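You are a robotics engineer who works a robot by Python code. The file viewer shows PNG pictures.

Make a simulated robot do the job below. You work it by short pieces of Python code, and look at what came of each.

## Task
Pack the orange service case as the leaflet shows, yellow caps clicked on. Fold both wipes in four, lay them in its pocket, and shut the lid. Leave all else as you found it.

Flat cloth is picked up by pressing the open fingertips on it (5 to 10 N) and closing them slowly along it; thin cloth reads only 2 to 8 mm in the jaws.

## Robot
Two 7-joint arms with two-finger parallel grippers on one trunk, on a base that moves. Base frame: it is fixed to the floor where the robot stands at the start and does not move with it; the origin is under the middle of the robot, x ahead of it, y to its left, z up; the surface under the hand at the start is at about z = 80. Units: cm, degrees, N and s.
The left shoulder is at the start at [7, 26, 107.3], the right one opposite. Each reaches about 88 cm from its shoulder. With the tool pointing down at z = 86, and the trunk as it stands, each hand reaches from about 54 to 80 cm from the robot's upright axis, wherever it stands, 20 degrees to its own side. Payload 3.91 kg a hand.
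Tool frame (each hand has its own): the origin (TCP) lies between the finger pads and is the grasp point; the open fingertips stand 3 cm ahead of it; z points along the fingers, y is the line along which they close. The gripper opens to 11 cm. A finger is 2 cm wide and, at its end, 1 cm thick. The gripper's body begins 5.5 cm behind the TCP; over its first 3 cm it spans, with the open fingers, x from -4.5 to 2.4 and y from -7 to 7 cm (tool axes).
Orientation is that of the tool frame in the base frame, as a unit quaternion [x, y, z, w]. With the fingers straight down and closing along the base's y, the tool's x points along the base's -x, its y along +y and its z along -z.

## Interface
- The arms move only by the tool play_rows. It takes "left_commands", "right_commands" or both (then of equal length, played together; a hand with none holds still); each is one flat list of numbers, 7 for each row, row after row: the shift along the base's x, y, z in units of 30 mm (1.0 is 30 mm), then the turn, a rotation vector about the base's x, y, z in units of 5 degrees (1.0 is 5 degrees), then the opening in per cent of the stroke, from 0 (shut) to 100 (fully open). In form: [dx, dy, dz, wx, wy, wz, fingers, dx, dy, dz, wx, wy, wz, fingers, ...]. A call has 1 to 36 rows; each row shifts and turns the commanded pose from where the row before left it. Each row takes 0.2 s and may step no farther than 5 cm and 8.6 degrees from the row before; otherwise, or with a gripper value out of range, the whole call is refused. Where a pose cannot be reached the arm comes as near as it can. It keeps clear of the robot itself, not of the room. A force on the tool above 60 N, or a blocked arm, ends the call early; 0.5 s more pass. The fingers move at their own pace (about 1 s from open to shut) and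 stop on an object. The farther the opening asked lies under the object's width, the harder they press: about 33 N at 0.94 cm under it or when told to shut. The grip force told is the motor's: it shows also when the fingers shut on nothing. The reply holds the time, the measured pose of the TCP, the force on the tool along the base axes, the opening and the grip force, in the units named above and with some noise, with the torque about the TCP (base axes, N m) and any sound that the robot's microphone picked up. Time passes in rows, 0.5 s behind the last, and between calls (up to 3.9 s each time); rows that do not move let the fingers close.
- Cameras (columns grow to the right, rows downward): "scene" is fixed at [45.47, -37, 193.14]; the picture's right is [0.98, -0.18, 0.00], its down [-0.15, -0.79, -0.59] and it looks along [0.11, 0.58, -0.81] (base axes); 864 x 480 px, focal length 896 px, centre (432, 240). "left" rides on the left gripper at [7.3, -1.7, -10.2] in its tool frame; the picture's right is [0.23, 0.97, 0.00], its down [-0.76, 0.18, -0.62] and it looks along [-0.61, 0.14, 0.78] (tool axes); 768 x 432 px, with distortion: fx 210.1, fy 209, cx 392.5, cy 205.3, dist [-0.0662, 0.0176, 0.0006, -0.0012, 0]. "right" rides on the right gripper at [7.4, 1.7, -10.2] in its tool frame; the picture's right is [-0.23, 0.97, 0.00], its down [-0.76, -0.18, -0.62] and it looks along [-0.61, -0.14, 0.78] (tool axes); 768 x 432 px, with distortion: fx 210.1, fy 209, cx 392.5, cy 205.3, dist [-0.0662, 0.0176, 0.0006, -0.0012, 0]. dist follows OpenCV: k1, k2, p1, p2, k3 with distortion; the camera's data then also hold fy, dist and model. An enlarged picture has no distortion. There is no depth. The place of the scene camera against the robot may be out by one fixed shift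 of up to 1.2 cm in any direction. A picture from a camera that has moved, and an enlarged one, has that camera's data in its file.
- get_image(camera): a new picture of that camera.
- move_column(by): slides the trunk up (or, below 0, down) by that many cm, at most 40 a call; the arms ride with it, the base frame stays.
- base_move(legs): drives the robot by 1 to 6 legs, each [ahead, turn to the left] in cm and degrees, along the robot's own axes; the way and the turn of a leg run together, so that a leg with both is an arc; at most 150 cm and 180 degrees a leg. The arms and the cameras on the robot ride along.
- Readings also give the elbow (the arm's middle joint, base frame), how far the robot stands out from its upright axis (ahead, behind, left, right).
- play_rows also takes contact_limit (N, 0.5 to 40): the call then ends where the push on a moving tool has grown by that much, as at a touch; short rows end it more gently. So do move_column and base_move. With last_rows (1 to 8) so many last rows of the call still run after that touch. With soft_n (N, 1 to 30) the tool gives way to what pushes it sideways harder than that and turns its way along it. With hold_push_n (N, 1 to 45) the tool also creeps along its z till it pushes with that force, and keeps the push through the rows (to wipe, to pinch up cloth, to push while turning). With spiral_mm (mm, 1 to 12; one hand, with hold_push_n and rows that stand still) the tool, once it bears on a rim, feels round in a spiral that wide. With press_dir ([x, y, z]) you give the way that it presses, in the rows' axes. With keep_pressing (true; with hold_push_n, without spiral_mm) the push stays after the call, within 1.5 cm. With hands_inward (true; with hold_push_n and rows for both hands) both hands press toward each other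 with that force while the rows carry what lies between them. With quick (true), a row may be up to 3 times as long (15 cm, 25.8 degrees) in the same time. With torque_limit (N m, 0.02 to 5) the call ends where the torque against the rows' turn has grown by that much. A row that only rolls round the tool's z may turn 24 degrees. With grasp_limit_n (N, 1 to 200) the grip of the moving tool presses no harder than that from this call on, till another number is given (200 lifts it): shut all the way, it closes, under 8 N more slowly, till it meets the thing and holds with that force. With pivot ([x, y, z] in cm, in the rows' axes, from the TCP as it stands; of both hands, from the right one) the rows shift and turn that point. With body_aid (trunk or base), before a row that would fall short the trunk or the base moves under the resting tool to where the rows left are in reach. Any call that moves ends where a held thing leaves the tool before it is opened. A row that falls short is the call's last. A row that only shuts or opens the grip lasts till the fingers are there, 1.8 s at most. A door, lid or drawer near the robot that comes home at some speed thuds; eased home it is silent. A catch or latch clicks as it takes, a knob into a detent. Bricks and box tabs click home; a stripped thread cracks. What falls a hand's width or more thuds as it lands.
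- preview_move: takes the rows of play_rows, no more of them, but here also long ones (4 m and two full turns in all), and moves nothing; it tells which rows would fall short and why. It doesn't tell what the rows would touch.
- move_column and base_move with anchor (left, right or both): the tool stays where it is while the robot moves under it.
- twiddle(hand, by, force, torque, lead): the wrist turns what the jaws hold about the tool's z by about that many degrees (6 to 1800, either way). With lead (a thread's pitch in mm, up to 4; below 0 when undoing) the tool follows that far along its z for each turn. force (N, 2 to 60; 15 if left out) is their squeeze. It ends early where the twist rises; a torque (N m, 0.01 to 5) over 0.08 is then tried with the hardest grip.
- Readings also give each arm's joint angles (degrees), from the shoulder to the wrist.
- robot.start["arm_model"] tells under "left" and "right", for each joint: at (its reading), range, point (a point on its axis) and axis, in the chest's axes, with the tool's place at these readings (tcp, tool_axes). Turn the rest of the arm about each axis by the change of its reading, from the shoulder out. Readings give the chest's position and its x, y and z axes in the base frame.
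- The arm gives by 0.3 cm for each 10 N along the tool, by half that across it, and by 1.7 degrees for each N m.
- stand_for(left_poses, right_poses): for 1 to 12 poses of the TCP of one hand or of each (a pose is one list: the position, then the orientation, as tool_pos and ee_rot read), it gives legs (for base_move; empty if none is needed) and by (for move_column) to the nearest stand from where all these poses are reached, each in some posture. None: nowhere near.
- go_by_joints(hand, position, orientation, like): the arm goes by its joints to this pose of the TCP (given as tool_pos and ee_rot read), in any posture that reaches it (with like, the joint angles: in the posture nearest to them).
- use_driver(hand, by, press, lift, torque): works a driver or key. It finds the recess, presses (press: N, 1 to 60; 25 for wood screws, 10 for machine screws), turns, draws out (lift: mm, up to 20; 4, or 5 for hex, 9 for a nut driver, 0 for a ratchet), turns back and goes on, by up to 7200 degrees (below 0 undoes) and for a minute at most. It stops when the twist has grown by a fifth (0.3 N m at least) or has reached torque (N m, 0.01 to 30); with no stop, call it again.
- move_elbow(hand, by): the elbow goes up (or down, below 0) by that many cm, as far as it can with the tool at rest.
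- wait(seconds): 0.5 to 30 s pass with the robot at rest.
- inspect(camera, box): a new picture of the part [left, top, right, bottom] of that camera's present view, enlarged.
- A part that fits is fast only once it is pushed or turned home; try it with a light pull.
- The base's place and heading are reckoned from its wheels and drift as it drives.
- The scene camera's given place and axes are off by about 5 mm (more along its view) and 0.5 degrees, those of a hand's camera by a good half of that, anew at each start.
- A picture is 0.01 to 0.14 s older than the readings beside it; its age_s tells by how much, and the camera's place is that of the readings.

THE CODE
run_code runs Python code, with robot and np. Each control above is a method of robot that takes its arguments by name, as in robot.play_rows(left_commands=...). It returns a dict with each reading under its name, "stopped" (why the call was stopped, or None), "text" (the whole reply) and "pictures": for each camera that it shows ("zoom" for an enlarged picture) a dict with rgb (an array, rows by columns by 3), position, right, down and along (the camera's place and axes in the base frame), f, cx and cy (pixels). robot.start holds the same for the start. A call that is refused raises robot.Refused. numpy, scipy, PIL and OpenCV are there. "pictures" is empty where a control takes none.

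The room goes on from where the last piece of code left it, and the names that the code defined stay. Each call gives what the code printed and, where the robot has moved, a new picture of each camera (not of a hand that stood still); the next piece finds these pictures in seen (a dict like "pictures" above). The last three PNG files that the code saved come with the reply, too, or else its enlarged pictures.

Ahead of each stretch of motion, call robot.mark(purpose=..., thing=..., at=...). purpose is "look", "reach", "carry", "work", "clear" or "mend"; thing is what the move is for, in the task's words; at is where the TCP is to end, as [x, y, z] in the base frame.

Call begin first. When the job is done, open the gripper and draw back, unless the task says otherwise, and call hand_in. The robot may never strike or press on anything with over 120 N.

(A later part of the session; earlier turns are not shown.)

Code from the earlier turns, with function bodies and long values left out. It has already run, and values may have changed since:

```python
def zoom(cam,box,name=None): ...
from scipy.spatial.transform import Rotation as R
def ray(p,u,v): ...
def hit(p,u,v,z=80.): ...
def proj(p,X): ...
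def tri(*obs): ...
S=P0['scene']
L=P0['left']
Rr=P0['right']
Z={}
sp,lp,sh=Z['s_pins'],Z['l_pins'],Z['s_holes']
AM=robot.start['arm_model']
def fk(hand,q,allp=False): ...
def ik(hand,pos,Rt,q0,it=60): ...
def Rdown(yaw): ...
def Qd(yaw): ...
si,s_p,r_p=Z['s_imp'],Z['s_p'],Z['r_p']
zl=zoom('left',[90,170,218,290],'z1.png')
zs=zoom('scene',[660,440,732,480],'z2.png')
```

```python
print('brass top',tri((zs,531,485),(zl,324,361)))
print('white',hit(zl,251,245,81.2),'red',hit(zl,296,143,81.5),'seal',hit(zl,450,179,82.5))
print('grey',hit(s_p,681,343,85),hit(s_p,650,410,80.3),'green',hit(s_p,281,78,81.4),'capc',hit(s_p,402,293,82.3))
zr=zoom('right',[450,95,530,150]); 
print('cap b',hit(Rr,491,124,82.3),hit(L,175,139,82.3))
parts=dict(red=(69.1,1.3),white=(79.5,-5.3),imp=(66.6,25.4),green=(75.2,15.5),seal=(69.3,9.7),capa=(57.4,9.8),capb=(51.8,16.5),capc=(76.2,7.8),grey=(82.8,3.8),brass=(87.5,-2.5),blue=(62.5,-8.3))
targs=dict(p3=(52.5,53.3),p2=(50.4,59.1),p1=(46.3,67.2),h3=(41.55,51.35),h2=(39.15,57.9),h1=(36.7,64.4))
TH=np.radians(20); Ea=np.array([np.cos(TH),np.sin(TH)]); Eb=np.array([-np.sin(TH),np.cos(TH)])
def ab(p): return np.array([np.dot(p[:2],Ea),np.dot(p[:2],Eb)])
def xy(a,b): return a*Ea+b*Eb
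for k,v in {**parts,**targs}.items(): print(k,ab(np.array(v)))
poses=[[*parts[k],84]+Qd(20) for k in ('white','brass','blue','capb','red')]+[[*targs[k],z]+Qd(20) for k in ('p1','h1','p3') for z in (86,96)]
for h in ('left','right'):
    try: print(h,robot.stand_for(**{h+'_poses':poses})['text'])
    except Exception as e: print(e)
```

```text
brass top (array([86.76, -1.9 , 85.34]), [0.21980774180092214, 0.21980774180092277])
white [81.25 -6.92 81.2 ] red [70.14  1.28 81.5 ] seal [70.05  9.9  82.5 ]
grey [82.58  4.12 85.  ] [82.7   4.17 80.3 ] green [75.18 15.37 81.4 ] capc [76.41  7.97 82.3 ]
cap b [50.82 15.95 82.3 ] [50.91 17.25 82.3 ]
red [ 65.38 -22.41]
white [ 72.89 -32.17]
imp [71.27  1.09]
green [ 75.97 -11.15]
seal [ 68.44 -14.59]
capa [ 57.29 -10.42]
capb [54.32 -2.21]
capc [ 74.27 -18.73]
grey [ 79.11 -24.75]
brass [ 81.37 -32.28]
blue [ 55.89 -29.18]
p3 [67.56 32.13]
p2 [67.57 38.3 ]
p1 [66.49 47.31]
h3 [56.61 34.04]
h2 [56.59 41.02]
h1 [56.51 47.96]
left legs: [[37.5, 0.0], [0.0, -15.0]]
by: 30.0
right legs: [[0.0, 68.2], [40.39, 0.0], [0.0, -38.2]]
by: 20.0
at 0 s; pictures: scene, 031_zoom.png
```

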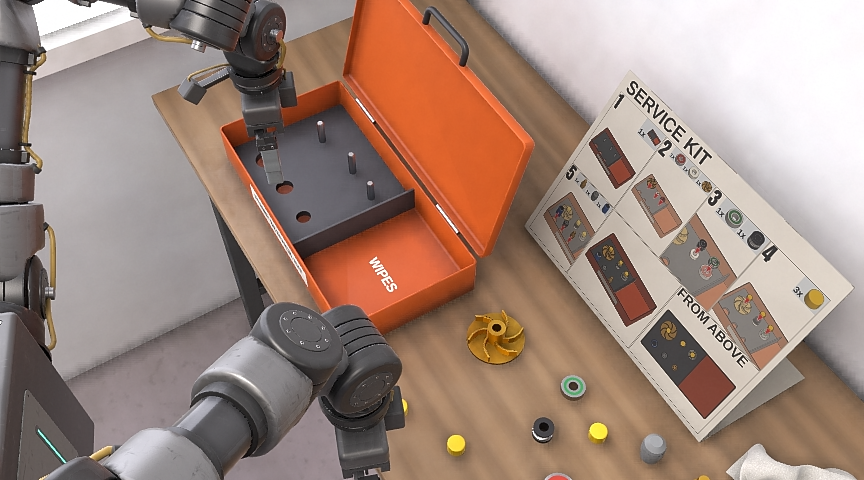

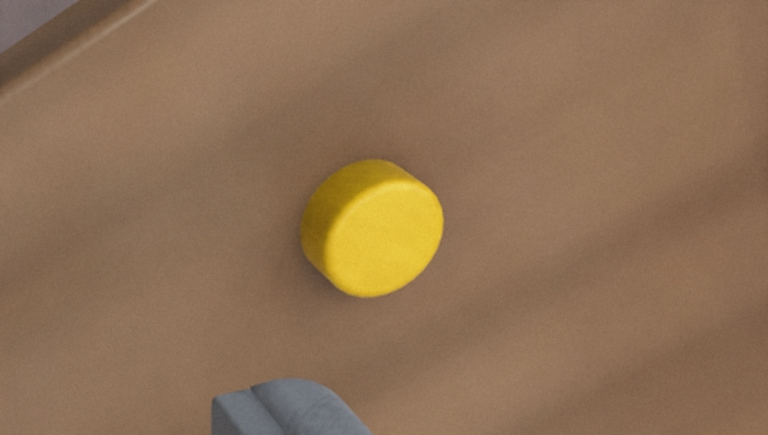

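```python
import time
print(hit(S,92,430,107),hit(S,92,430,95),hit(Rr,355,16,25),hit(Rr,355,16,35))
rng=np.random.default_rng(0)
def bestik(hand,pos,Rt,seeds):
    best=(None,9,-1)
    for s in seeds:
        q,e,m=ik(hand,pos,Rt,s,40)
        if e<0.1 and m>best[2]: best=(q,e,m)
    return best
seedsR=[AM['right']['at'],[60,30,-30,80,0,50,0],[-11,131.9,-14,111,71,37,-50],[90,40,-70,70,0,70,-50]]
t=time.time()
for cz in (107,122,137):
    print('chest z',cz)
    for x in (30,40,50,60,68):
        row=[]
        for y in (-70,-55,-40,-25,-10,5,20):
            q,e,m=bestik('right',np.array([x,y,84.-cz]),Rdown(0),seedsR)
            row.append('%4d'%m)
        print(x,' '.join(row))
print(time.time()-t)
z=zoom('scene',[0,250,300,480],'z1.png')
z=zoom('right',[200,0,500,100],'z2.png')
```

```text
[ 18.14   7.7  107.  ] [14.33 13.93 95.  ] [27.91 -6.08 25.  ] [29.09 -4.96 35.  ]
chest z 107
30   -1   -1   -1   -1   -1    8   -1
40   -1   -1   -1   -1   13   12   -1
50   -1   -1   -1   -1   -1    7   -1
60   -1   -1   -1   -1   -1   -1   -1
68   -1   -1   -1   -1   -1   -1   -1
chest z 122
30   -1   -1   -1    2   11    5   -1
40   -1   -1   -1   -1    5    9   -1
50   -1   -1   -1   -1   -1    0   -1
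60   -1   -1   -1   -1   -1   -1   -1
68   -1   -1   -1   -1   -1   -1   -1
chest z 137
30   -1   -1   -1   -1    3    7   -1
40   -1   -1   -1   -1   -1    0   -1
50   -1   -1   -1   -1   -1   -1   -1
60   -1   -1   -1   -1   -1   -1   -1
68   -1   -1   -1   -1   -1   -1   -1
3.6744096279144287
at 0 s; pictures: z1.png, z2.png
```

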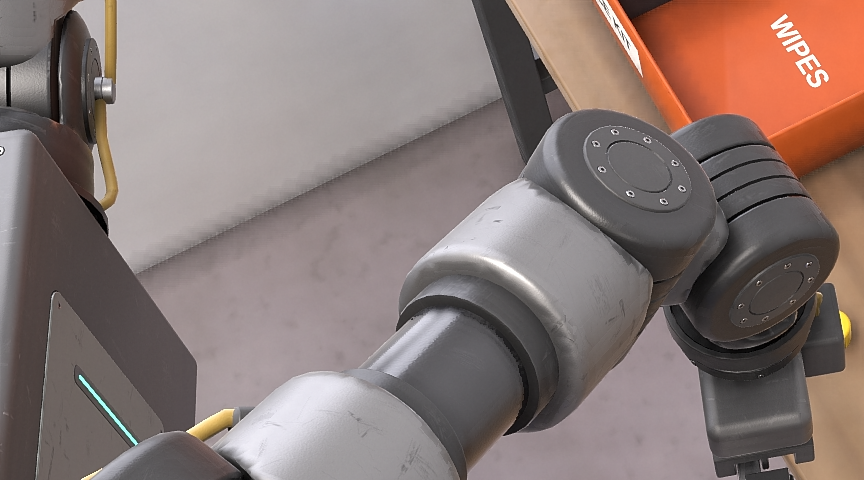

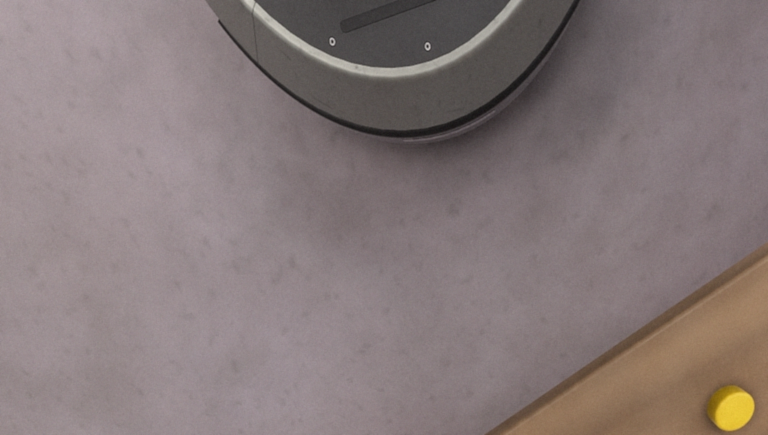

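```python
def fk_batch(hand,Q):
    m=AM[hand]; n=len(Q); Rm=np.tile(np.eye(3),(n,1,1)); t=np.zeros((n,3)); pts=[];axs=[]
    for i in range(7):
        p=Rm@np.array(m['point'][i])+t; ax=Rm@(np.array(m['axis'][i])/np.linalg.norm(m['axis'][i]))
        pts.append(p);axs.append(ax)
        Qm=R.from_rotvec(ax*np.radians(Q[:,i]-m['at'][i])[:,None]).as_matrix()
        Rm=Qm@Rm; t=np.einsum('nij,nj->ni',Qm,t-p)+p
    return Rm@np.array(m['tcp'])+t, Rm@np.array(m['tool_axes']).T, np.stack(pts,1), np.stack(axs,1)
def ik_batch(hand,P,Rt,Q,it=50):
    lo,hi=np.array(AM[hand]['range']).T; mid=(lo+hi)/2;h=(hi-lo)/2; Q=Q.copy()
    for k in range(it):
        p,T,pts,axs=fk_batch(hand,Q)
        e=np.c_[P-p,R.from_matrix(Rt@T.transpose(0,2,1)).as_rotvec()*20]
        J=np.concatenate([np.cross(axs,p[:,None]-pts),axs*20],2).transpose(0,2,1)
        Jp=J.transpose(0,2,1)@np.linalg.inv(J@J.transpose(0,2,1)+1.0*np.eye(6))
        g=(np.exp(-(Q-lo)/10)-np.exp(-(hi-Q)/10))*0.3*(k<it-8)
        dq=np.einsum('nij,nj->ni',Jp,e)+g-np.einsum('nij,nj->ni',Jp@J,g)
        dq*=np.minimum(1,0.4/np.abs(dq).max(1))[:,None]
        Q=np.clip(Q+np.degrees(dq),lo,hi)
    p,T,pts,_=fk_batch(hand,Q); err=np.linalg.norm(np.c_[P-p,R.from_matrix(Rt@T.transpose(0,2,1)).as_rotvec()*20],axis=1)
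    return Q,err,np.minimum(Q-lo,hi-Q).min(1)
lo,hi=np.array(AM['right']['range']).T
xs=(20,30,40,50,60,68); ys=(-85,-70,-55,-40,-25,-10,5,20)
t=time.time()
for cz in (107,122,137):
    print('chest z',cz, ys)
    G=np.array([[x,y,84.-cz] for x in xs for y in ys]); n=40
    Q,e,m=ik_batch('right',np.repeat(G,n,0),Rdown(0),rng.uniform(lo,hi,(len(G)*n,7)))
    m=np.where(e<0.15,m,-1).reshape(len(G),n); Qb=Q.reshape(len(G),n,7)[np.arange(len(G)),m.argmax(1)]
    for i,x in enumerate(xs): print(x,' '.join('%4d(%4d)'%(m.max(1)[i*len(ys)+j],Qb[i*len(ys)+j,0]) for j in range(len(ys))))
print(time.time()-t)
```

```text
chest z 107 (-85, -70, -55, -40, -25, -10, 5, 20)
20   35(  -5)   34( 127)    7( 140)   -1(  -9)   -1( -37)   -1(  42)   -1(  85)   -1( 118)
30   26( -39)   35( 125)   18(  -2)   -1(  25)   -1( -48)   -1(  33)    8( 115)   -1( 112)
40   15(  62)   28( -34)   27( -29)   16( -43)   -1(  82)   13( 117)   12( 116)   -1(  41)
50   -1(  63)   10( -55)   16( -48)   14( 117)    6( 113)    0( 122)    7( 119)   -1( 114)
60   -1( -66)   14(  76)   13( 104)   15( 111)   17( 110)   12( 106)    3( 104)   -1(  66)
68   -1(  79)   -1(  82)   14(  74)   13( 102)   15( 104)   11( 101)   -1(  73)   -1( 135)
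chest z 122 (-85, -70, -55, -40, -25, -10, 5, 20)
20   26(  71)   41(   7)   18(  73)   -1( 170)   -1( -66)   -1(  50)   -1(  75)   -1( 170)
30   24(  38)   31( -34)   26( -39)    9(  94)    2(  88)   11(  91)    6(  89)   -1( 101)
40   -1(  45)   21(  89)   19(  92)   20(  92)   -1(  10)    6(  97)    9(  94)   -1(  89)
50   -1(  59)   21(  83)   23(  93)   21(  92)   14(  90)    2(  85)    3(  82)   -1(  37)
60   -1( -66)   -1(  75)   21(  86)   22(  90)   21(  90)   18(  88)    0(  44)   -1(  67)
68   -1(  62)   -1(  80)   -1( -66)   26(  59)   20(  86)   15(  61)   -1(  69)   -1(  70)
chest z 137 (-85, -70, -55, -40, -25, -10, 5, 20)
20   -1( -66)   56(  20)   39( -26)   22(  -6)   16( -22)   15(  60)   11(  -5)    2(   6)
30   -1(  31)   39(  35)   43(  48)   32(  48)   13( -16)   12(  -7)   13(   2)   -1( -66)
40   -1(  26)   35(  59)   37(  63)   34(  65)   21(  61)   12(   4)   11(  13)   -1( -66)
50   -1(  42)   -1(  50)   33(  67)   33(  70)   28(  70)   20(  67)    8(  58)   -1(  65)
60   -1(  38)   -1( 170)   -1( -66)   33(  39)   28(  37)   20(  53)   -1(  70)   -1(  73)
68   -1(  39)   -1( -66)   -1(  72)   -1(  73)   -1(  60)   -1(  49)   -1(  58)   -1(  68)
1.1882750988006592
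at 0 s; pictures: none, as the robot has not moved
```

```python
parts['white']=(80.5,-6.3); parts['brass']=(86.8,-1.9); parts['capb']=(50.9,16.2)
keyp=[(*parts[k],83.4) for k in ('white','brass','blue','capb','grey','imp')]+[(*targs[k],z) for k in ('p1','h1','h3') for z in (85.5,)]+[(*targs['p1'],96),(*xy(60,10),96),(*parts['brass'],95)]
keyp=np.array(keyp)
def evalstand(hand,a0,b0,hd,cz,pts,n=10,seed=None):
    lo,hi=np.array(AM[hand]['range']).T
    c=np.r_[xy(a0,b0),cz]; Rb=R.from_euler('z',hd,degrees=True).as_matrix()
    G=(pts-c)@Rb
    s=np.array([60,30,-60,70,0,50,0.]) if hand=='right' else np.array([60,30,60,70,0,50,0.])
    Q0=np.clip(rng.uniform(lo,hi,(len(G)*n,7)),lo,hi)
    Q,e,m=ik_batch(hand,np.repeat(G,n,0),Rb.T@Rdown(20),Q0,40)
    m=np.minimum(Q-lo,hi-Q)[:,:6].min(1)
    m=np.where(e<0.2,m,-1).reshape(len(G),n)
    return m.max(1),Q.reshape(len(G),n,7)[np.arange(len(G)),m.argmax(1)]
res=[];t=time.time()
for hand in ('right','left'):
  for cz in (122,130,137):
    for a0 in (18,24):
      for dh in (0,15,30,45,60):
        sg=1 if hand=='right' else -1
        hd=20+sg*dh
        off=R.from_euler('z',sg*dh,degrees=True).apply([7,-26*sg,0])
        for bs in (-8,0,8,16):
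            b0=bs-off[1]
            m,Q=evalstand(hand,a0,b0,hd,cz,keyp,14)
            res.append((m.min(),m.mean(),hand,cz,a0,round(b0,1),hd))
res.sort(reverse=True)
for r in res[:25]: print(r)
print(time.time()-t)
```

```text
(np.float64(11.533296638076525), np.float64(22.996934753966002), 'left', 137, 18, np.float64(-23.3), 5)
(np.float64(10.094938863561026), np.float64(27.98249951844126), 'left', 137, 18, np.float64(-19.0), -10)
(np.float64(9.821916089399423), np.float64(24.529283549178682), 'left', 137, 24, np.float64(-27.0), -10)
(np.float64(9.4305619910823), np.float64(18.915712446613988), 'left', 137, 24, np.float64(-23.3), 5)
(np.float64(8.815667760191587), np.float64(18.24580865388182), 'left', 137, 18, np.float64(-14.9), -40)
(np.float64(8.72246393066311), np.float64(21.819440883107276), 'left', 137, 18, np.float64(-21.4), -25)
(np.float64(8.44966394623853), np.float64(26.717900247332793), 'right', 137, 18, np.float64(-1.1), 80)
(np.float64(7.696830599136831), np.float64(21.913597985262616), 'left', 130, 24, np.float64(-31.3), 5)
(np.float64(7.677782613732148), np.float64(21.178574332190323), 'right', 130, 18, np.float64(31.3), 35)
(np.float64(6.785703845924303), np.float64(27.010305494541438), 'left', 137, 18, np.float64(-11.0), -10)
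(np.float64(6.7193404807397314), np.float64(23.108077871878333), 'right', 137, 18, np.float64(27.0), 50)
(np.float64(6.3095474012805965), np.float64(24.95154108182675), 'right', 137, 18, np.float64(19.0), 50)
(np.float64(6.0375148263910035), np.float64(20.210357418753258), 'right', 137, 24, np.float64(31.3), 35)
(np.float64(6.02606797839459), np.float64(18.7583442437399), 'left', 137, 24, np.float64(-15.3), 5)
(np.float64(6.006964096290972), np.float64(20.568259808161688), 'left', 137, 24, np.float64(-21.4), -25)
(np.float64(4.844281900774831), np.float64(24.596218034475545), 'left', 137, 18, np.float64(-13.4), -25)
(np.float64(4.526832078864945), np.float64(22.558834181220277), 'right', 137, 24, np.float64(5.4), 65)
(np.float64(3.8037781365071055), np.float64(18.71471996232214), 'left', 130, 18, np.float64(-21.4), -25)
(np.float64(3.794169671847186), np.float64(30.69864601072983), 'right', 137, 18, np.float64(13.4), 65)
(np.float64(3.3419176337254726), np.float64(16.69158806077323), 'left', 137, 24, np.float64(-14.9), -40)
(np.float64(3.294252792821613), np.float64(25.306590066919302), 'right', 137, 18, np.float64(5.4), 65)
(np.float64(2.9547507025118875), np.float64(24.646508476097253), 'right', 137, 24, np.float64(-1.1), 80)
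(np.float64(2.281928906231002), np.float64(22.75547059151242), 'left', 130, 18, np.float64(-19.0), -10)
(np.float64(2.2298689345685716), np.float64(12.526723411607103), 'left', 122, 24, np.float64(-26.0), 20)
(np.float64(2.052322127304251), np.float64(22.17451300761031), 'left', 137, 24, np.float64(-19.0), -10)
9.168161869049072
at 0 s; pictures: none, as the robot has not moved
```

```python
res=[];t=time.time()
for cz in (133,137,141):
    for a0 in (18,21,24):
      for hd in (-10,-3,5,12):
        for b0 in (-28,-24,-20,-16):
            m,Q=evalstand('left',a0,b0,hd,cz,keyp,24)
            res.append((round(m.min(),1),round(m.mean(),1),cz,a0,b0,hd))
res.sort(reverse=True)
for r in res[:12]: print([float(x) for x in r])
r=res[0]
m,Q=evalstand('left',r[3],r[4],r[5],r[2],keyp,60)
for k,mm,q in zip(keyp,m,Q): print(k,round(mm),q.round(0))
```

```text
[15.3, 31.7, 141.0, 18.0, -20.0, -3.0]
[14.8, 32.2, 141.0, 21.0, -20.0, -3.0]
[14.6, 32.0, 141.0, 18.0, -16.0, -10.0]
[14.4, 28.0, 141.0, 21.0, -24.0, 5.0]
[14.3, 25.5, 137.0, 24.0, -28.0, 12.0]
[14.1, 26.1, 137.0, 18.0, -24.0, 5.0]
[14.0, 24.4, 133.0, 18.0, -28.0, 5.0]
[13.6, 32.2, 141.0, 18.0, -20.0, -10.0]
[13.6, 22.4, 133.0, 21.0, -28.0, 12.0]
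[13.5, 28.9, 141.0, 21.0, -24.0, -3.0]
[13.2, 28.7, 137.0, 18.0, -20.0, -3.0]
[13.1, 26.2, 137.0, 21.0, -24.0, 5.0]
[80.5 -6.3 83.4] 20 [ 55.  -3. -75.  25. -62. -27. 130.]
[86.8 -1.9 83.4] 17 [ 47.  -6. -15.  20. -16. -66.  52.]
[62.5 -8.3 83.4] 21 [  4.  -2. -34.  89.   9. -94.  48.]
[50.9 16.2 83.4] 32 [ 39.  50. -96. 112. -52. -46. 161.]
[82.8  3.8 83.4] 29 [ 41.   6. -25.  38. -55. -64.  91.]
[66.6 25.4 83.4] 38 [  58.   50. -108.   87.  -46.  -18.  146.]
[46.3 67.2 85.5] 37 [ 12.  38.  75.  39.  10. -78. -65.]
[36.7 64.4 85.5] 56 [  1.  81. -86.  58.  -5.  23. 110.]
[41.55 51.35 85.5 ] 56 [ -3.  85. -70.  88. -17.  -3. 112.]
[46.3 67.2 96. ] 47 [ 34.  89. -92.  59. -37.  24.  96.]
[52.96 29.92 96.  ] 19 [ 43.  77. -83. 125. -62. -29. 153.]
[86.8 -1.9 95. ] 19 [ 47.  -4.  -4.  43. -64. -89.  92.]
at 0 s; pictures: none, as the robot has not moved
```

```python
LAST=robot.start
def show(r,keys=('tool_pos','ee_rot','wrist_force','moment','opening','grasp_force','joint angles'),hands=('left','right')):
    print('t',r.get('clock'),'stopped:',r.get('stopped'))
    for h in hands: print(' ',h,{k:r.get(h+'_'+k) for k in keys})
robot.mark(purpose='reach',thing='red bearing',at=[66,37,136])
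r=robot.move_column(by=33); show(r)
r=robot.base_move(legs=[[15.3,-49],[15.3,47]]); LAST=r; print(r['text'])
```

```text
t 4.4 stopped: None
  left {'tool_pos': [39.48, 49.59, 135.85], 'ee_rot': [-0.001, 1.0, 0.0, -0.001], 'wrist_force': [0.1, 0.1, -0.1], 'moment': [-0.01, 0.01, 0.0], 'opening': 10.99, 'grasp_force': 0.0, 'joint angles': [-11.2, 131.8, 14.0, 111.7, -71.6, 37.1, 127.6]}
  right {'tool_pos': [45.65, 2.08, 136.39], 'ee_rot': [0.0, 1.0, 0.0, 0.0], 'wrist_force': [-0.2, 0.1, 0.1], 'moment': [-0.02, -0.03, 0.0], 'opening': 10.99, 'grasp_force': 0.2, 'joint angles': [148.3, -9.3, -131.9, 97.1, -28.4, 51.0, -156.4]}
clock: 10.0
left_tool_pos: [67.41, 36.03, 135.97]
left_ee_rot: [0.011, 1.0, 0.0, 0.0]
left_wrist_force: [0.0, 0.0, 0.2]
left_moment: [0.0, 0.01, 0.0]
left_opening: 10.99
left_grasp_force: 0.1
left_joint angles: [-11.1, 131.9, 14.0, 111.6, -71.7, 37.3, 127.5]
left_elbow: [43.0, 40.8, 165.1]
right_tool_pos: [72.36, -11.62, 136.5]
right_ee_rot: [0.013, 1.0, 0.0, 0.0]
right_wrist_force: [-0.4, -0.3, 0.1]
right_moment: [0.04, -0.05, 0.0]
right_opening: 10.99
right_grasp_force: 0.1
right_joint angles: [148.4, -9.3, -131.8, 97.0, -28.5, 51.2, -156.5]
right_elbow: [54.4, -30.8, 170.7]
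trunk travel left (down, up): [-91.3, 2.7]
robot x, y, heading: [26.65, -12.57, -1.4]
stands out: [51.0, 28.0, 62.0, 32.0]
chest position: [26.7, -12.46, 140.32]
chest axes: [[0.9997, -0.0258, 0.0002], [0.0258, 0.9997, -0.0002], [-0.0002, 0.0002, 1.0]]
at 10 s; pictures: scene, right, left
```

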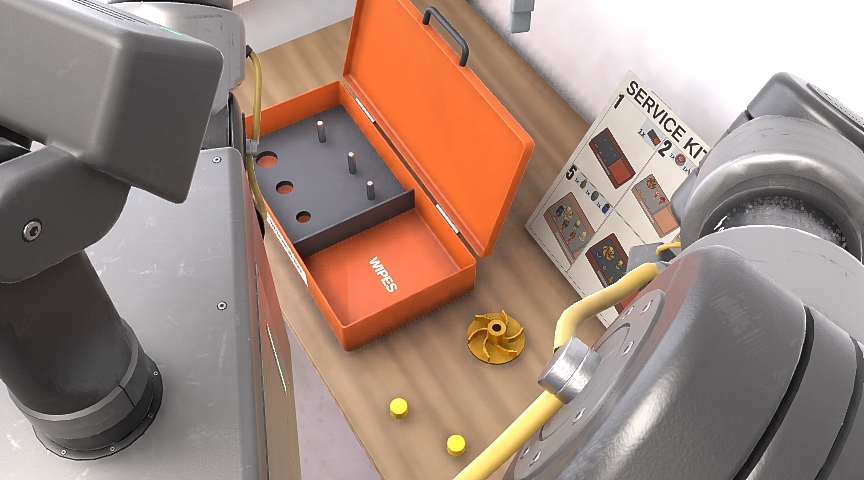

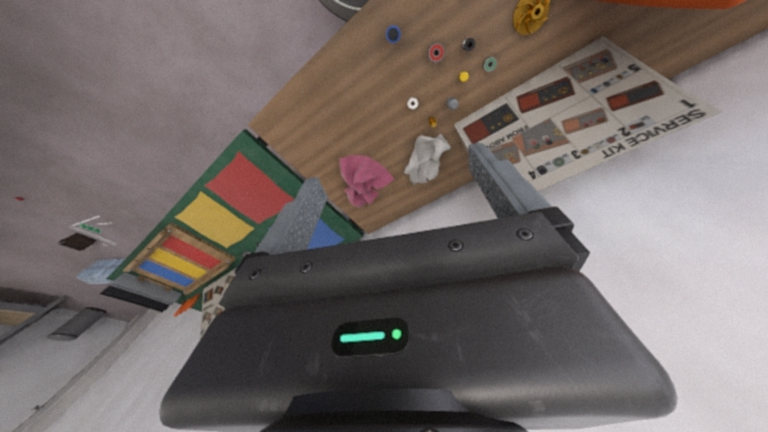

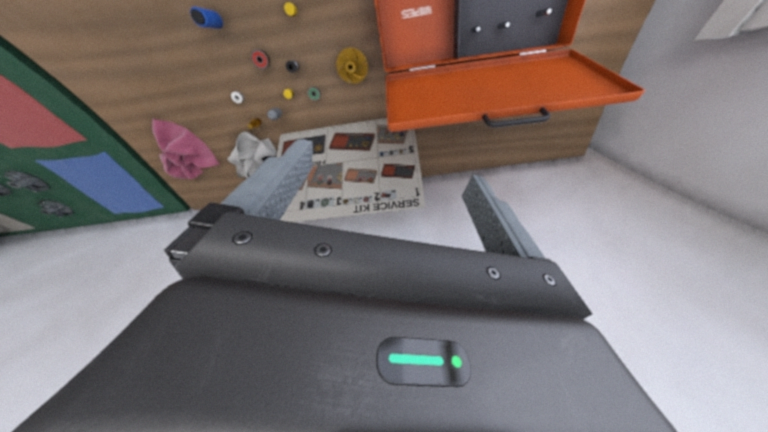

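```python
Z['r1_w']=zoom('right',[320,110,480,215],'z1.png')
Z['r1_g']=zoom('right',[90,120,380,330],'z2.png')
Z['l1_g']=zoom('left',[0,90,280,240],'z3.png')
```

```text
at 10 s; pictures: z1.png, z2.png, z3.png
```

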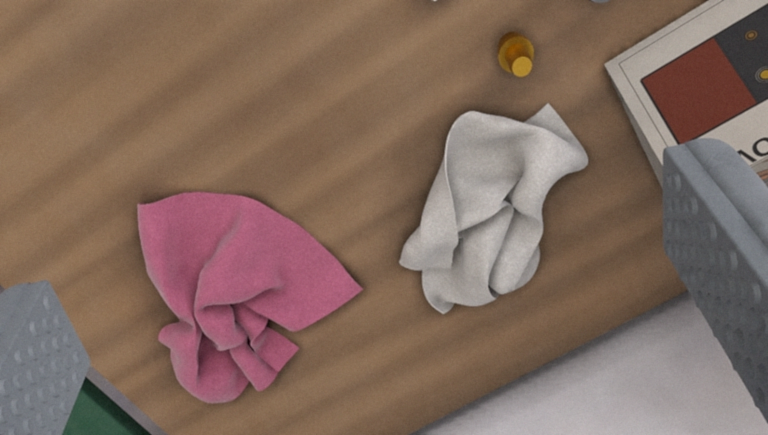

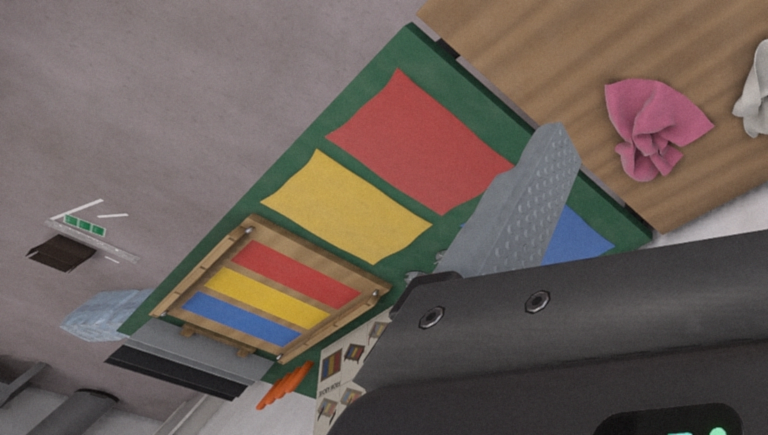

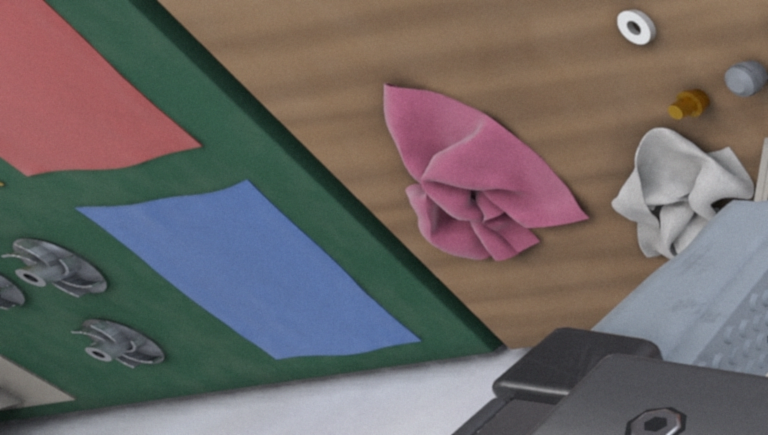

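```python
Z['r1_p']=zoom('right',[375,5,555,135],'z1.png')
Z['l1_p']=zoom('left',[185,0,385,135],'z2.png')
Z['l1_c']=zoom('left',[370,0,650,135],'z3.png')
```

```text
at 10 s; pictures: z1.png, z2.png, z3.png
```

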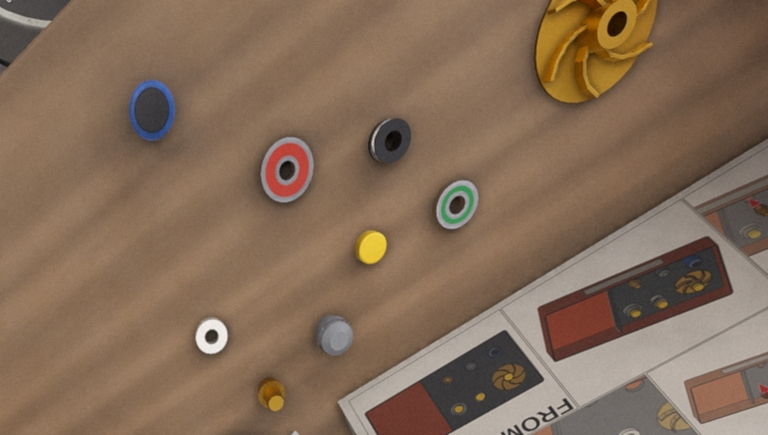

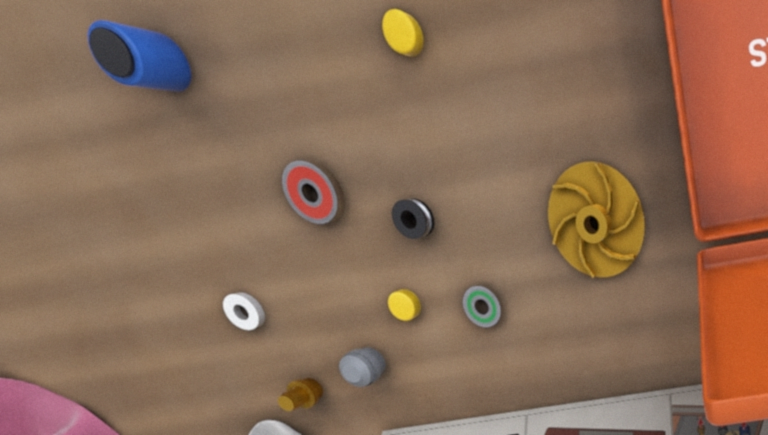

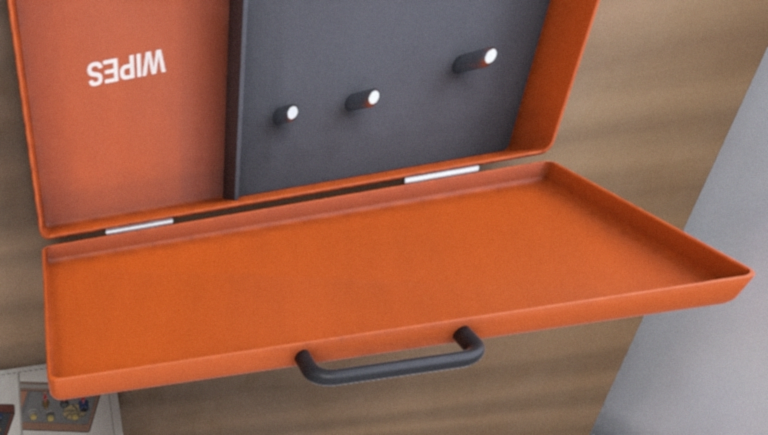

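```python
rp,lp1,lc=Z['r1_p'],Z['l1_p'],Z['l1_c']
obs=dict(red=((287,170),(309,191)),white=((211.5,336),(241,312)),seal=((393.5,140.5),(408,219)),green=((457,204.5),(481,306)),capc=((372,247),(403,305)),grey=((338,337),(355,370)),brass=((276,403),(286,403)),blue=((151,110),(111,51)),imp=((618,23),(591,224)))
P3={}
for k,(a,b) in obs.items():
    X,e=tri((rp,*a),(lp1,*b)); P3[k]=X; print(k,X,np.round(e,2),ab(X))
for k,(a,b) in dict(p3=((292.5,113),(172,386)),p2=((373,97.5),(305,381.5)),p1=((489.5,55.5),(506,338))).items():
    print(k,tri((lc,*a),(lp,*b)), hit(lc,*a,{'p3':85.56,'p2':86.3,'p1':85.83}[k]))
w=Z['r1_w']
for n,uv in dict(pk1=(138,205),pk2=(362,290),pk3=(298,348),pk4=(160,333),w1=(548,103),w2=(400,263),w3=(443,313),w4=(588,160)).items(): print(n,hit(w,*uv,80.5),ab(hit(w,*uv,80.5)))
Rn=seen['right']
print('table corner',ab(hit(Rn,247,123,80.2)),ab(hit(Rn,366,234,80.2)),'leaflet',ab(hit(Rn,454,124,80.2)),ab(hit(Rn,604,38,80.2)))
print('leaflet top',tri((S,630,70),(Rn,722,112)),tri((S,853,287),(seen['left'],282,222)))
print('lid corners',tri((S,534,143),(lc,50,385)),'handle',tri((S,466,50),(lc,318,378)),tri((S,430,9),(lc,475,356)))
```

```text
red [69.49  1.   81.3 ] [0.08 0.08] [ 65.65 -22.83]
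white [80.53 -7.37 80.83] [0.26 0.26] [ 73.16 -34.47]
seal [69.7   9.31 82.02] [0.08 0.08] [ 68.68 -15.09]
green [75.55 14.87 80.7 ] [0.09 0.09] [ 76.08 -11.87]
capc [76.9   7.7  80.81] [0.14 0.14] [ 74.9  -19.06]
grey [82.86  3.72 83.51] [0.21 0.21] [ 79.14 -24.84]
brass [86.92 -2.67 84.75] [0.24 0.24] [ 80.77 -32.24]
blue [63.2  -8.94 85.67] [0.1 0.1] [ 56.33 -30.02]
imp [66.84 24.86 82.8 ] [0.01 0.01] [71.31  0.49]
p3 (array([52.78, 53.25, 85.21]), [0.13020661220127436, 0.1302066122013043]) [52.81 53.   85.56]
p2 (array([50.58, 59.12, 85.9 ]), [0.13440243712636935, 0.1344024371263988]) [50.66 58.82 86.3 ]
p1 (array([46.31, 67.07, 85.71]), [0.23011051974079016, 0.23011051974077756]) [46.42 66.75 85.83]
pk1 [ 91.46 -35.27  80.5 ] [ 73.88 -64.42]
pk2 [104.37 -18.91  80.5 ] [ 91.61 -53.47]
pk3 [109.09 -26.43  80.5 ] [ 93.47 -62.15]
pk4 [104.15 -38.56  80.5 ] [ 84.68 -71.85]
w1 [91.5  -0.61 80.5 ] [ 85.77 -31.87]
w2 [102.51 -14.96  80.5 ] [ 91.22 -49.12]
w3 [108.67 -12.24  80.5 ] [ 97.93 -48.67]
w4 [97.02  2.04 80.5 ] [ 91.87 -31.27]
table corner [ 47.72 -80.2 ] [108.33 -80.75] leaflet [ 85.41 -26.95] [86.74 14.98]
leaflet top (array([ 92.07,  53.41, 102.39]), [0.22056204344045272, 0.22056204344044467]) (array([106.18,  11.87, 102.92]), [0.021460607718648862, 0.021460607718664558])
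lid corners (array([ 72.04,  36.2 , 109.02]), [0.2806614302982171, 0.280661430298218]) handle (array([ 67.1 ,  52.8 , 110.85]), [0.13039919325362404, 0.13039919325362812]) (array([ 63.8 ,  61.45, 111.26]), [0.16040630768723224, 0.1604063076872287])
at 10 s; pictures: none, as the robot has not moved
```

```python
from scipy.spatial.transform import Slerp
CMD={}
def sync(r,hands=('left','right')):
    for h in hands:
        CMD[h]=[np.array(r[h+'_tool_pos'],float),R.from_quat(r[h+'_ee_rot']),CMD[h][2] if h in CMD else 100.]
sync(LAST)
def asR(o): 
    if isinstance(o,R): return o
    return R.from_matrix(Rdown(o)) if np.isscalar(o) else R.from_matrix(o)
def path(h,wps,v=3.6,w=6.5,sm=3,n=None):
    p,Ro,g=CMD[h]; Ps=[p];Rs=[Ro];Gs=[g];T=[0.]
    for wp in wps:
        pp=np.array(wp[0],float) if wp[0] is not None else Ps[-1]
        rr=asR(wp[1]) if len(wp)>1 and wp[1] is not None else Rs[-1]
        gg=wp[2] if len(wp)>2 and wp[2] is not None else Gs[-1]
        vv=wp[3] if len(wp)>3 else v
        dt=max(np.linalg.norm(pp-Ps[-1])/vv,np.degrees((rr*Rs[-1].inv()).magnitude())/w,abs(gg-Gs[-1])/25,1e-3)
        Ps.append(pp);Rs.append(rr);Gs.append(gg);T.append(T[-1]+dt)
    N=int(np.ceil(T[-1]-1e-6)) if n is None else n-(sm-1)
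    N=max(N,1)
    ts=np.linspace(0,T[-1],N+1); ts[-1]=T[-1]
    Pm=np.array([np.interp(ts,T,np.array(Ps)[:,i]) for i in range(3)]).T
    Gm=np.interp(ts,T,Gs); Rm=Slerp(T,R.concatenate(Rs))(ts)
    d=np.diff(Pm,axis=0); dg=np.diff(Gm)
    dr=(Rm[1:]*Rm[:-1].inv()).as_rotvec()
    k=np.ones(sm)/sm
    d=np.array([np.convolve(d[:,i],k) for i in range(3)]).T; dr=np.array([np.convolve(dr[:,i],k) for i in range(3)]).T
    gs=np.clip(g+np.cumsum(np.convolve(dg,k)),0,100)
    Rc=Ro
    for x in dr[:-1]: Rc=R.from_rotvec(x)*Rc
    dr[-1]=(Rs[-1]*Rc.inv()).as_rotvec()
    rows=np.c_[d/3,np.degrees(dr)/5,gs]
    return rows,[Ps[-1],Rs[-1],Gs[-1]]
def plan(left=None,right=None,**kw):
    W={h:x for h,x in (('left',left),('right',right)) if x is not None}
    out={h:path(h,x,**kw) for h,x in W.items()}
    n=max(len(o[0]) for o in out.values())
    if len(out)>1: kw=dict(kw,n=n); out={h:path(h,x,**kw) for h,x in W.items()}
    return out
def prev(left=None,right=None,**kw):
    o=plan(left,right,**kw)
    r=robot.preview_move(**{h+'_commands':[float(x) for x in a[0].ravel()] for h,a in o.items()})
    print({h:len(a[0]) for h,a in o.items()},r['text']); return r
def brief(r,hands):
    for h in hands:
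        T=R.from_quat(r[h+'_ee_rot']).as_matrix()
        print(h,'pos',r[h+'_tool_pos'],'yaw %.1f'%np.degrees(np.arctan2(-T[0,1],T[1,1])),'z',T[:,2].round(3).tolist(),'F',r[h+'_wrist_force'],'M',r[h+'_moment'],'open',r[h+'_opening'],'grip',r[h+'_grasp_force'],'q',np.round(r[h+'_joint angles']).astype(int).tolist())
    known=('clock','left_','right_','trunk travel','robot x','stands out','chest')
    ex=[l for l in r['text'].split('\n') if not l.startswith(known)]
    print('t',r['clock'],'stopped',r['stopped'],ex)
def go(left=None,right=None,v=3.6,w=6.5,sm=3,n=None,hold=0,**kw):
    global LAST
    o=plan(left,right,v=v,w=w,sm=sm,n=n)
    rows={h:np.vstack([a[0]]+[np.r_[np.zeros(6),a[1][2]]]*hold) for h,a in o.items()}
    N=len(next(iter(rows.values())))
    for i in range(0,N,36):
        r=robot.play_rows(**{h+'_commands':[float(x) for x in a[i:i+36].ravel()] for h,a in rows.items()},**kw)
        if r['stopped']: break
    LAST=r
    for h,a in o.items(): CMD[h]=a[1]
    if r['stopped'] or 'hold_push_n' in kw or 'soft_n' in kw: sync(r,o.keys())
    brief(r,o.keys()); return r
prev(left=[([66,12,122],0),([69.5,1,96],-10)])
prev(right=[([66,-40,128],0),([64,-54,108],0)])
for p_ in ([69.5,1,96],[69.5,1,83.4]):
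    m,Q=evalstand('left',*ab(np.array([26.7,-12.46])),-1.4,140.3,np.array([p_]),60); print(m,Q.round(0))
for p_ in ([64,-54,108],[75,-35,84]):
    m,Q=evalstand('right',*ab(np.array([26.7,-12.46])),-1.4,140.3,np.array([p_]),60); print(m,Q.round(0))
```

```text
{'left': 18} left hand would fall short: row 7, 8, 9, 10, 12, 16, 17, 18 (row 7: joint 2, 7 at its end (1 is at the shoulder); short by 0.5 cm and 0.0 degrees; another posture of the arm reaches the last pose; with body_aid the robot looks for a place from which the rows are in reach)
{'right': 18} right hand would fall short: row 8, 9, 10, 11, 12, 13, 14, 16, 17 (row 8: joint 3, 7 at its end (1 is at the shoulder); short by 0.6 cm and 0.0 degrees; another posture of the arm reaches the last pose; with body_aid the robot looks for a place from which the rows are in reach)
[22.81] [[  85.   16. -124.  107.  -57.  -14. -160.]]
[20.11] [[  4.  -1. -18.  90.   0. -95.  39.]]
[16.12] [[ 105.   63. -126.  126.  -68.   -7.  128.]]
[31.45] [[  67.   22. -115.   76.  -53.  -13.  123.]]
at 10 s; pictures: scene
```

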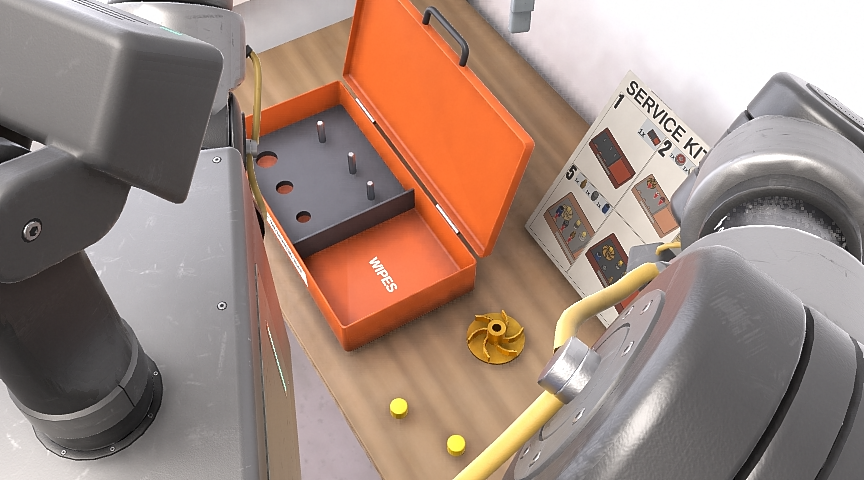

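```python
def chest(r=None):
    r=r or LAST
    return np.array(r['chest position']),np.array(r['chest axes']).T
def ikw(hand,pos,o,seed,it=80):
    c,Rb=chest()
    Q,e,m=ik_batch(hand,((np.array(pos,float)-c)@Rb)[None],Rb.T@asR(o).as_matrix(),np.array([seed],float),it)
    return Q[0],e[0],m[0]
def fkw(hand,Q):
    c,Rb=chest(); p,T,pts,_=fk_batch(hand,np.atleast_2d(np.array(Q,float)))
    return p@Rb.T+c,Rb@T,pts@Rb.T+c
sA=[60,30,-100,90,-50,-20,130]
for k in P3:
    for z in (83.4,96):
        q,e,m=ikw('left',[*P3[k][:2],z],-25,sA); print(k,z,q.round(0),round(e,2),round(m),fkw('left',q)[2][0,3].round(0))
for k in targs:
    for z in (85,96):
        q,e,m=ikw('left',[*targs[k],z],20,sA); print(k,z,q.round(0),round(e,2),round(m),fkw('left',q)[2][0,3].round(0))
def jsim(hand,pos,o,seed):
    q1,e,m=ikw(hand,pos,o,seed); q0=np.array(LAST[hand+'_joint angles']); print('goal',q1.round(0),e,m)
    Q=q0+np.linspace(0,1,9)[:,None]*(q1-q0); p,T,pts=fkw(hand,Q)
    for i in range(9): print(p[i].round(0),T[i][:,2].round(2),'elbow',pts[i,3].round(0),'wrist',pts[i,5].round(0))
    return q1
qL=jsim('left',[69.5,1,98],-25,sA)
qR=jsim('right',[70,-52,108],0,sA)
```

```text
red 83.4 [  62.   17. -112.   85.  -58.  -24.  132.] 0.0 26 [ 67.  21. 122.]
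red 96 [  82.   18. -118.  107.  -62.  -16.  153.] 0.0 19 [ 71.  22. 134.]
white 83.4 [  63.   -3. -109.   43.  -59.   -7.  115.] 0.0 20 [ 67.   7. 122.]
white 96 [  82.    3. -117.   73.  -62.    0.  139.] 0.0 22 [ 72.  11. 134.]
seal 83.4 [  62.   29. -110.   89.  -55.  -24.  123.] 0.0 29 [ 65.  28. 123.]
seal 96 [  82.   31. -119.  110.  -61.  -17.  143.] 0.0 23 [ 68.  30. 134.]
green 83.4 [  63.   32. -109.   77.  -53.  -15.  111.] 0.0 31 [ 64.  30. 124.]
green 96 [  83.   36. -118.   98.  -59.  -10.  127.] 0.0 25 [ 67.  33. 135.]
capc 83.4 [  64.   22. -110.   72.  -55.  -14.  117.] 0.0 29 [ 67.  24. 124.]
capc 96 [  83.   26. -118.   94.  -60.   -8.  134.] 0.0 24 [ 70.  26. 135.]
grey 83.4 [  65.   10. -110.   50.  -56.   -5.  110.] 0.0 28 [ 68.  16. 123.]
grey 96 [  83.   16. -118.   77.  -60.    0.  129.] 0.0 24 [ 71.  20. 134.]
brass 83.4 [  64.  -11. -140.   20.  -46.   27.  120.] 0.0 7 [ 66.   3. 122.]
brass 96 [  82.    3. -118.   57.  -61.    8.  124.] 0.0 23 [ 72.  12. 133.]
blue 83.4 [  59.    4. -111.   85.  -64.  -29.  147.] 0.0 20 [ 66.  13. 120.]
blue 96 [  77.    3. -113.  107.  -71.  -20.  170.] 0.0 2 [ 71.  12. 131.]
imp 83.4 [  56.   50. -105.   92.  -48.  -22.  103.] 0.0 36 [ 57.  40. 125.]
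imp 96 [  79.   57. -115.  112.  -59.  -18.  119.] 0.0 25 [ 58.  43. 135.]
p3 85 [ 38.  79. -99.  78. -29.   2. 112.] 0.0 48 [ 41.  50. 132.]
p3 96 [ 51.  93. -97.  94. -45.  -1. 112.] 0.0 39 [ 36.  51. 139.]
p2 85 [  34.   79. -100.   66.  -25.   12.  108.] 0.0 47 [ 41.  50. 131.]
p2 96 [ 49.  93. -98.  83. -42.   7. 104.] 0.0 42 [ 36.  51. 139.]
p1 85 [  27.   74. -103.   43.  -17.   31.  106.] 0.0 41 [ 41.  49. 128.]
p1 96 [  43.   91. -100.   64.  -36.   23.   96.] 0.0 47 [ 36.  51. 138.]
h3 85 [  23.   86. -102.   90.  -11.   -4.  113.] 0.0 45 [ 37.  51. 135.]
h3 96 [  38.  102. -103.  106.  -25.   -5.  111.] 0.0 38 [ 32.  51. 144.]
h2 85 [  18.   85. -102.   77.   -6.    8.  112.] 0.0 45 [ 37.  51. 134.]
h2 96 [  35.  102. -106.   94.  -20.    6.  106.] 0.0 41 [ 32.  51. 144.]
h1 85 [  11.   81. -103.   60.    1.   21.  114.] 0.0 44 [ 36.  50. 132.]
h1 96 [  31.  100. -109.   79.  -13.   19.  104.] 0.0 38 [ 33.  51. 143.]
goal [  85.   18. -118.  109.  -63.  -14.  155.] 2.5595981261415097e-14 16.70529884934612
[ 67.  36. 136.] [-0.  0. -1.] elbow [ 43.  41. 165.] wrist [ 67.  36. 155.]
[ 64.  42. 129.] [ 0.06 -0.14 -0.99] elbow [ 38.  47. 158.] wrist [ 63.  44. 148.]
[ 62.  42. 119.] [ 0.07 -0.29 -0.95] elbow [ 36.  50. 149.] wrist [ 61.  47. 138.]
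[ 63.  36. 110.] [ 0.04 -0.42 -0.9 ] elbow [ 39.  51. 139.] wrist [ 62.  44. 128.]
[ 64.  26. 104.] [-0.04 -0.51 -0.86] elbow [ 44.  49. 132.] wrist [ 65.  36. 120.]
[ 66.  16. 100.] [-0.14 -0.51 -0.85] elbow [ 52.  45. 127.] wrist [ 68.  26. 116.]
[66.  7. 98.] [-0.2  -0.41 -0.89] elbow [ 60.  38. 127.] wrist [ 70.  15. 115.]
[67.  2. 98.] [-0.17 -0.23 -0.96] elbow [ 67.  30. 130.] wrist [ 70.   7. 116.]
[70.  1. 98.] [ 0.  0. -1.] elbow [ 71.  22. 136.] wrist [ 70.   1. 117.]
goal [ 103.   54. -124.  115.  -66.   -2.  147.] 6.146912221031818e-14 17.824926526081683
[ 72. -12. 137.] [ 0. -0. -1.] elbow [ 54. -31. 171.] wrist [ 72. -12. 156.]
[ 75. -15. 135.] [ 0.01  0.09 -1.  ] elbow [ 58. -36. 169.] wrist [ 75. -17. 154.]
[ 77. -19. 132.] [ 0.02  0.15 -0.99] elbow [ 60. -41. 167.] wrist [ 77. -22. 151.]
[ 79. -24. 129.] [ 0.04  0.18 -0.98] elbow [ 62. -47. 164.] wrist [ 78. -27. 148.]
[ 79. -29. 125.] [ 0.05  0.19 -0.98] elbow [ 63. -52. 160.] wrist [ 78. -33. 144.]
[ 79. -35. 121.] [ 0.06  0.17 -0.98] elbow [ 63. -56. 156.] wrist [ 78. -38. 140.]
[ 77. -40. 116.] [ 0.05  0.13 -0.99] elbow [ 62. -61. 152.] wrist [ 76. -43. 135.]
[ 74. -46. 112.] [ 0.03  0.07 -1.  ] elbow [ 59. -65. 148.] wrist [ 74. -48. 131.]
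[ 70. -52. 108.] [ 0.  0. -1.] elbow [ 56. -68. 144.] wrist [ 70. -52. 127.]
at 10 s; pictures: none, as the robot has not moved
```

```python
for pos,yaw in (([68,8,116],-45),([66,4,112],-45),([70,6,120],-45)):
    qL=jsim('left',pos,yaw,[105,40,-125,120,-70,-10,150])
```

```text
goal [ 116.   29. -123.  131.  -61.    5.  143.] 6.489827875526211e-14 12.595773184494249
[ 67.  36. 136.] [-0.  0. -1.] elbow [ 43.  41. 165.] wrist [ 67.  36. 155.]
[ 63.  40. 131.] [ 0.07 -0.16 -0.99] elbow [ 37.  46. 159.] wrist [ 62.  43. 150.]
[ 62.  39. 124.] [ 0.11 -0.33 -0.94] elbow [ 35.  50. 150.] wrist [ 60.  45. 141.]
[ 63.  32. 118.] [ 0.09 -0.49 -0.86] elbow [ 37.  51. 142.] wrist [ 61.  42. 134.]
[ 65.  23. 114.] [ 0.02 -0.59 -0.81] elbow [ 43.  50. 136.] wrist [ 65.  35. 130.]
[ 66.  14. 114.] [-0.09 -0.6  -0.8 ] elbow [ 51.  47. 135.] wrist [ 68.  26. 129.]
[ 66.   8. 114.] [-0.16 -0.49 -0.86] elbow [ 59.  42. 138.] wrist [ 69.  17. 130.]
[ 66.   6. 114.] [-0.14 -0.28 -0.95] elbow [ 65.  36. 145.] wrist [ 69.  11. 133.]
[ 68.   8. 116.] [ 0.  0. -1.] elbow [ 66.  29. 154.] wrist [ 68.   8. 135.]
goal [ 109.   22. -122.  132.  -60.   -2.  151.] 3.273304087291602e-14 12.166853002878867
[ 67.  36. 136.] [-0.  0. -1.] elbow [ 43.  41. 165.] wrist [ 67.  36. 155.]
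[ 63.  40. 130.] [ 0.06 -0.16 -0.99] elbow [ 37.  47. 158.] wrist [ 62.  43. 149.]
[ 62.  38. 122.] [ 0.09 -0.34 -0.94] elbow [ 35.  50. 149.] wrist [ 60.  45. 140.]
[ 63.  31. 116.] [ 0.07 -0.5  -0.86] elbow [ 38.  51. 140.] wrist [ 62.  41. 132.]
[ 65.  21. 112.] [-0.01 -0.6  -0.8 ] elbow [ 45.  49. 134.] wrist [ 65.  32. 127.]
[ 66.  11. 111.] [-0.12 -0.6  -0.79] elbow [ 53.  45. 133.] wrist [ 68.  23. 126.]
[ 65.   4. 111.] [-0.19 -0.48 -0.85] elbow [ 62.  39. 135.] wrist [ 69.  13. 128.]
[ 64.   2. 111.] [-0.16 -0.27 -0.95] elbow [ 67.  32. 142.] wrist [ 67.   7. 129.]
[ 66.   4. 112.] [ 0.  0. -1.] elbow [ 69.  24. 151.] wrist [ 66.   4. 131.]
goal [ 121.   26. -122.  127.  -60.   13.  143.] 5.807163306147125e-15 16.9080740950006
[ 67.  36. 136.] [-0.  0. -1.] elbow [ 43.  41. 165.] wrist [ 67.  36. 155.]
[ 63.  40. 131.] [ 0.08 -0.18 -0.98] elbow [ 37.  47. 159.] wrist [ 62.  43. 150.]
[ 63.  38. 125.] [ 0.12 -0.37 -0.92] elbow [ 35.  50. 150.] wrist [ 60.  45. 142.]
[ 64.  32. 119.] [ 0.11 -0.55 -0.83] elbow [ 37.  51. 142.] wrist [ 62.  42. 135.]
[ 67.  22. 117.] [ 0.02 -0.65 -0.76] elbow [ 44.  50. 136.] wrist [ 67.  35. 131.]
[ 68.  13. 117.] [-0.1  -0.65 -0.76] elbow [ 53.  46. 136.] wrist [ 70.  25. 131.]
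[ 68.   6. 117.] [-0.17 -0.52 -0.83] elbow [ 60.  41. 140.] wrist [ 72.  16. 133.]
[ 68.   4. 118.] [-0.15 -0.3  -0.94] elbow [ 65.  34. 147.] wrist [ 71.  10. 136.]
[ 70.   6. 120.] [ 0.  0. -1.] elbow [ 66.  27. 157.] wrist [ 70.   6. 139.]
at 10 s; pictures: none, as the robot has not moved
```

```python
def goj(hand,pos,o,seed):
    global LAST
    q,e,m=ikw(hand,pos,o,seed)
    r=robot.go_by_joints(hand=hand,position=[float(x) for x in pos],orientation=[float(x) for x in asR(o).as_quat()],like=[float(x) for x in q])
    LAST=r; CMD[hand][0]=np.array(pos,float); CMD[hand][1]=asR(o); brief(r,[hand]); return r
robot.mark(purpose='reach',thing='wipes',at=[76,-48,106])
goj('right',[76,-48,106],0,sA)
robot.mark(purpose='reach',thing='red bearing',at=[69.5,1,94])
goj('left',[70,6,120],-45,[121,26,-122,127,-60,13,143])
prev(left=[([69.5,1,94],-25,60)])
```

```text
right pos [76.05, -47.95, 106.0] yaw 0.3 z [0.0, 0.0, -1.0] F [-0.1, 0.2, 0.3] M [-0.03, -0.01, 0.01] open 10.99 grip 0.0 q [96, 44, -117, 102, -67, -1, 145]
t 16.0 stopped None []
left pos [70.01, 6.01, 120.01] yaw -44.8 z [0.003, -0.003, -1.0] F [-0.1, 0.1, -0.1] M [-0.01, -0.01, 0.0] open 10.99 grip 0.1 q [120, 27, -119, 127, -63, 12, 143]
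t 20.8 stopped None []
{'left': 10} every row is in reach
at 21 s; pictures: scene, right, left
```

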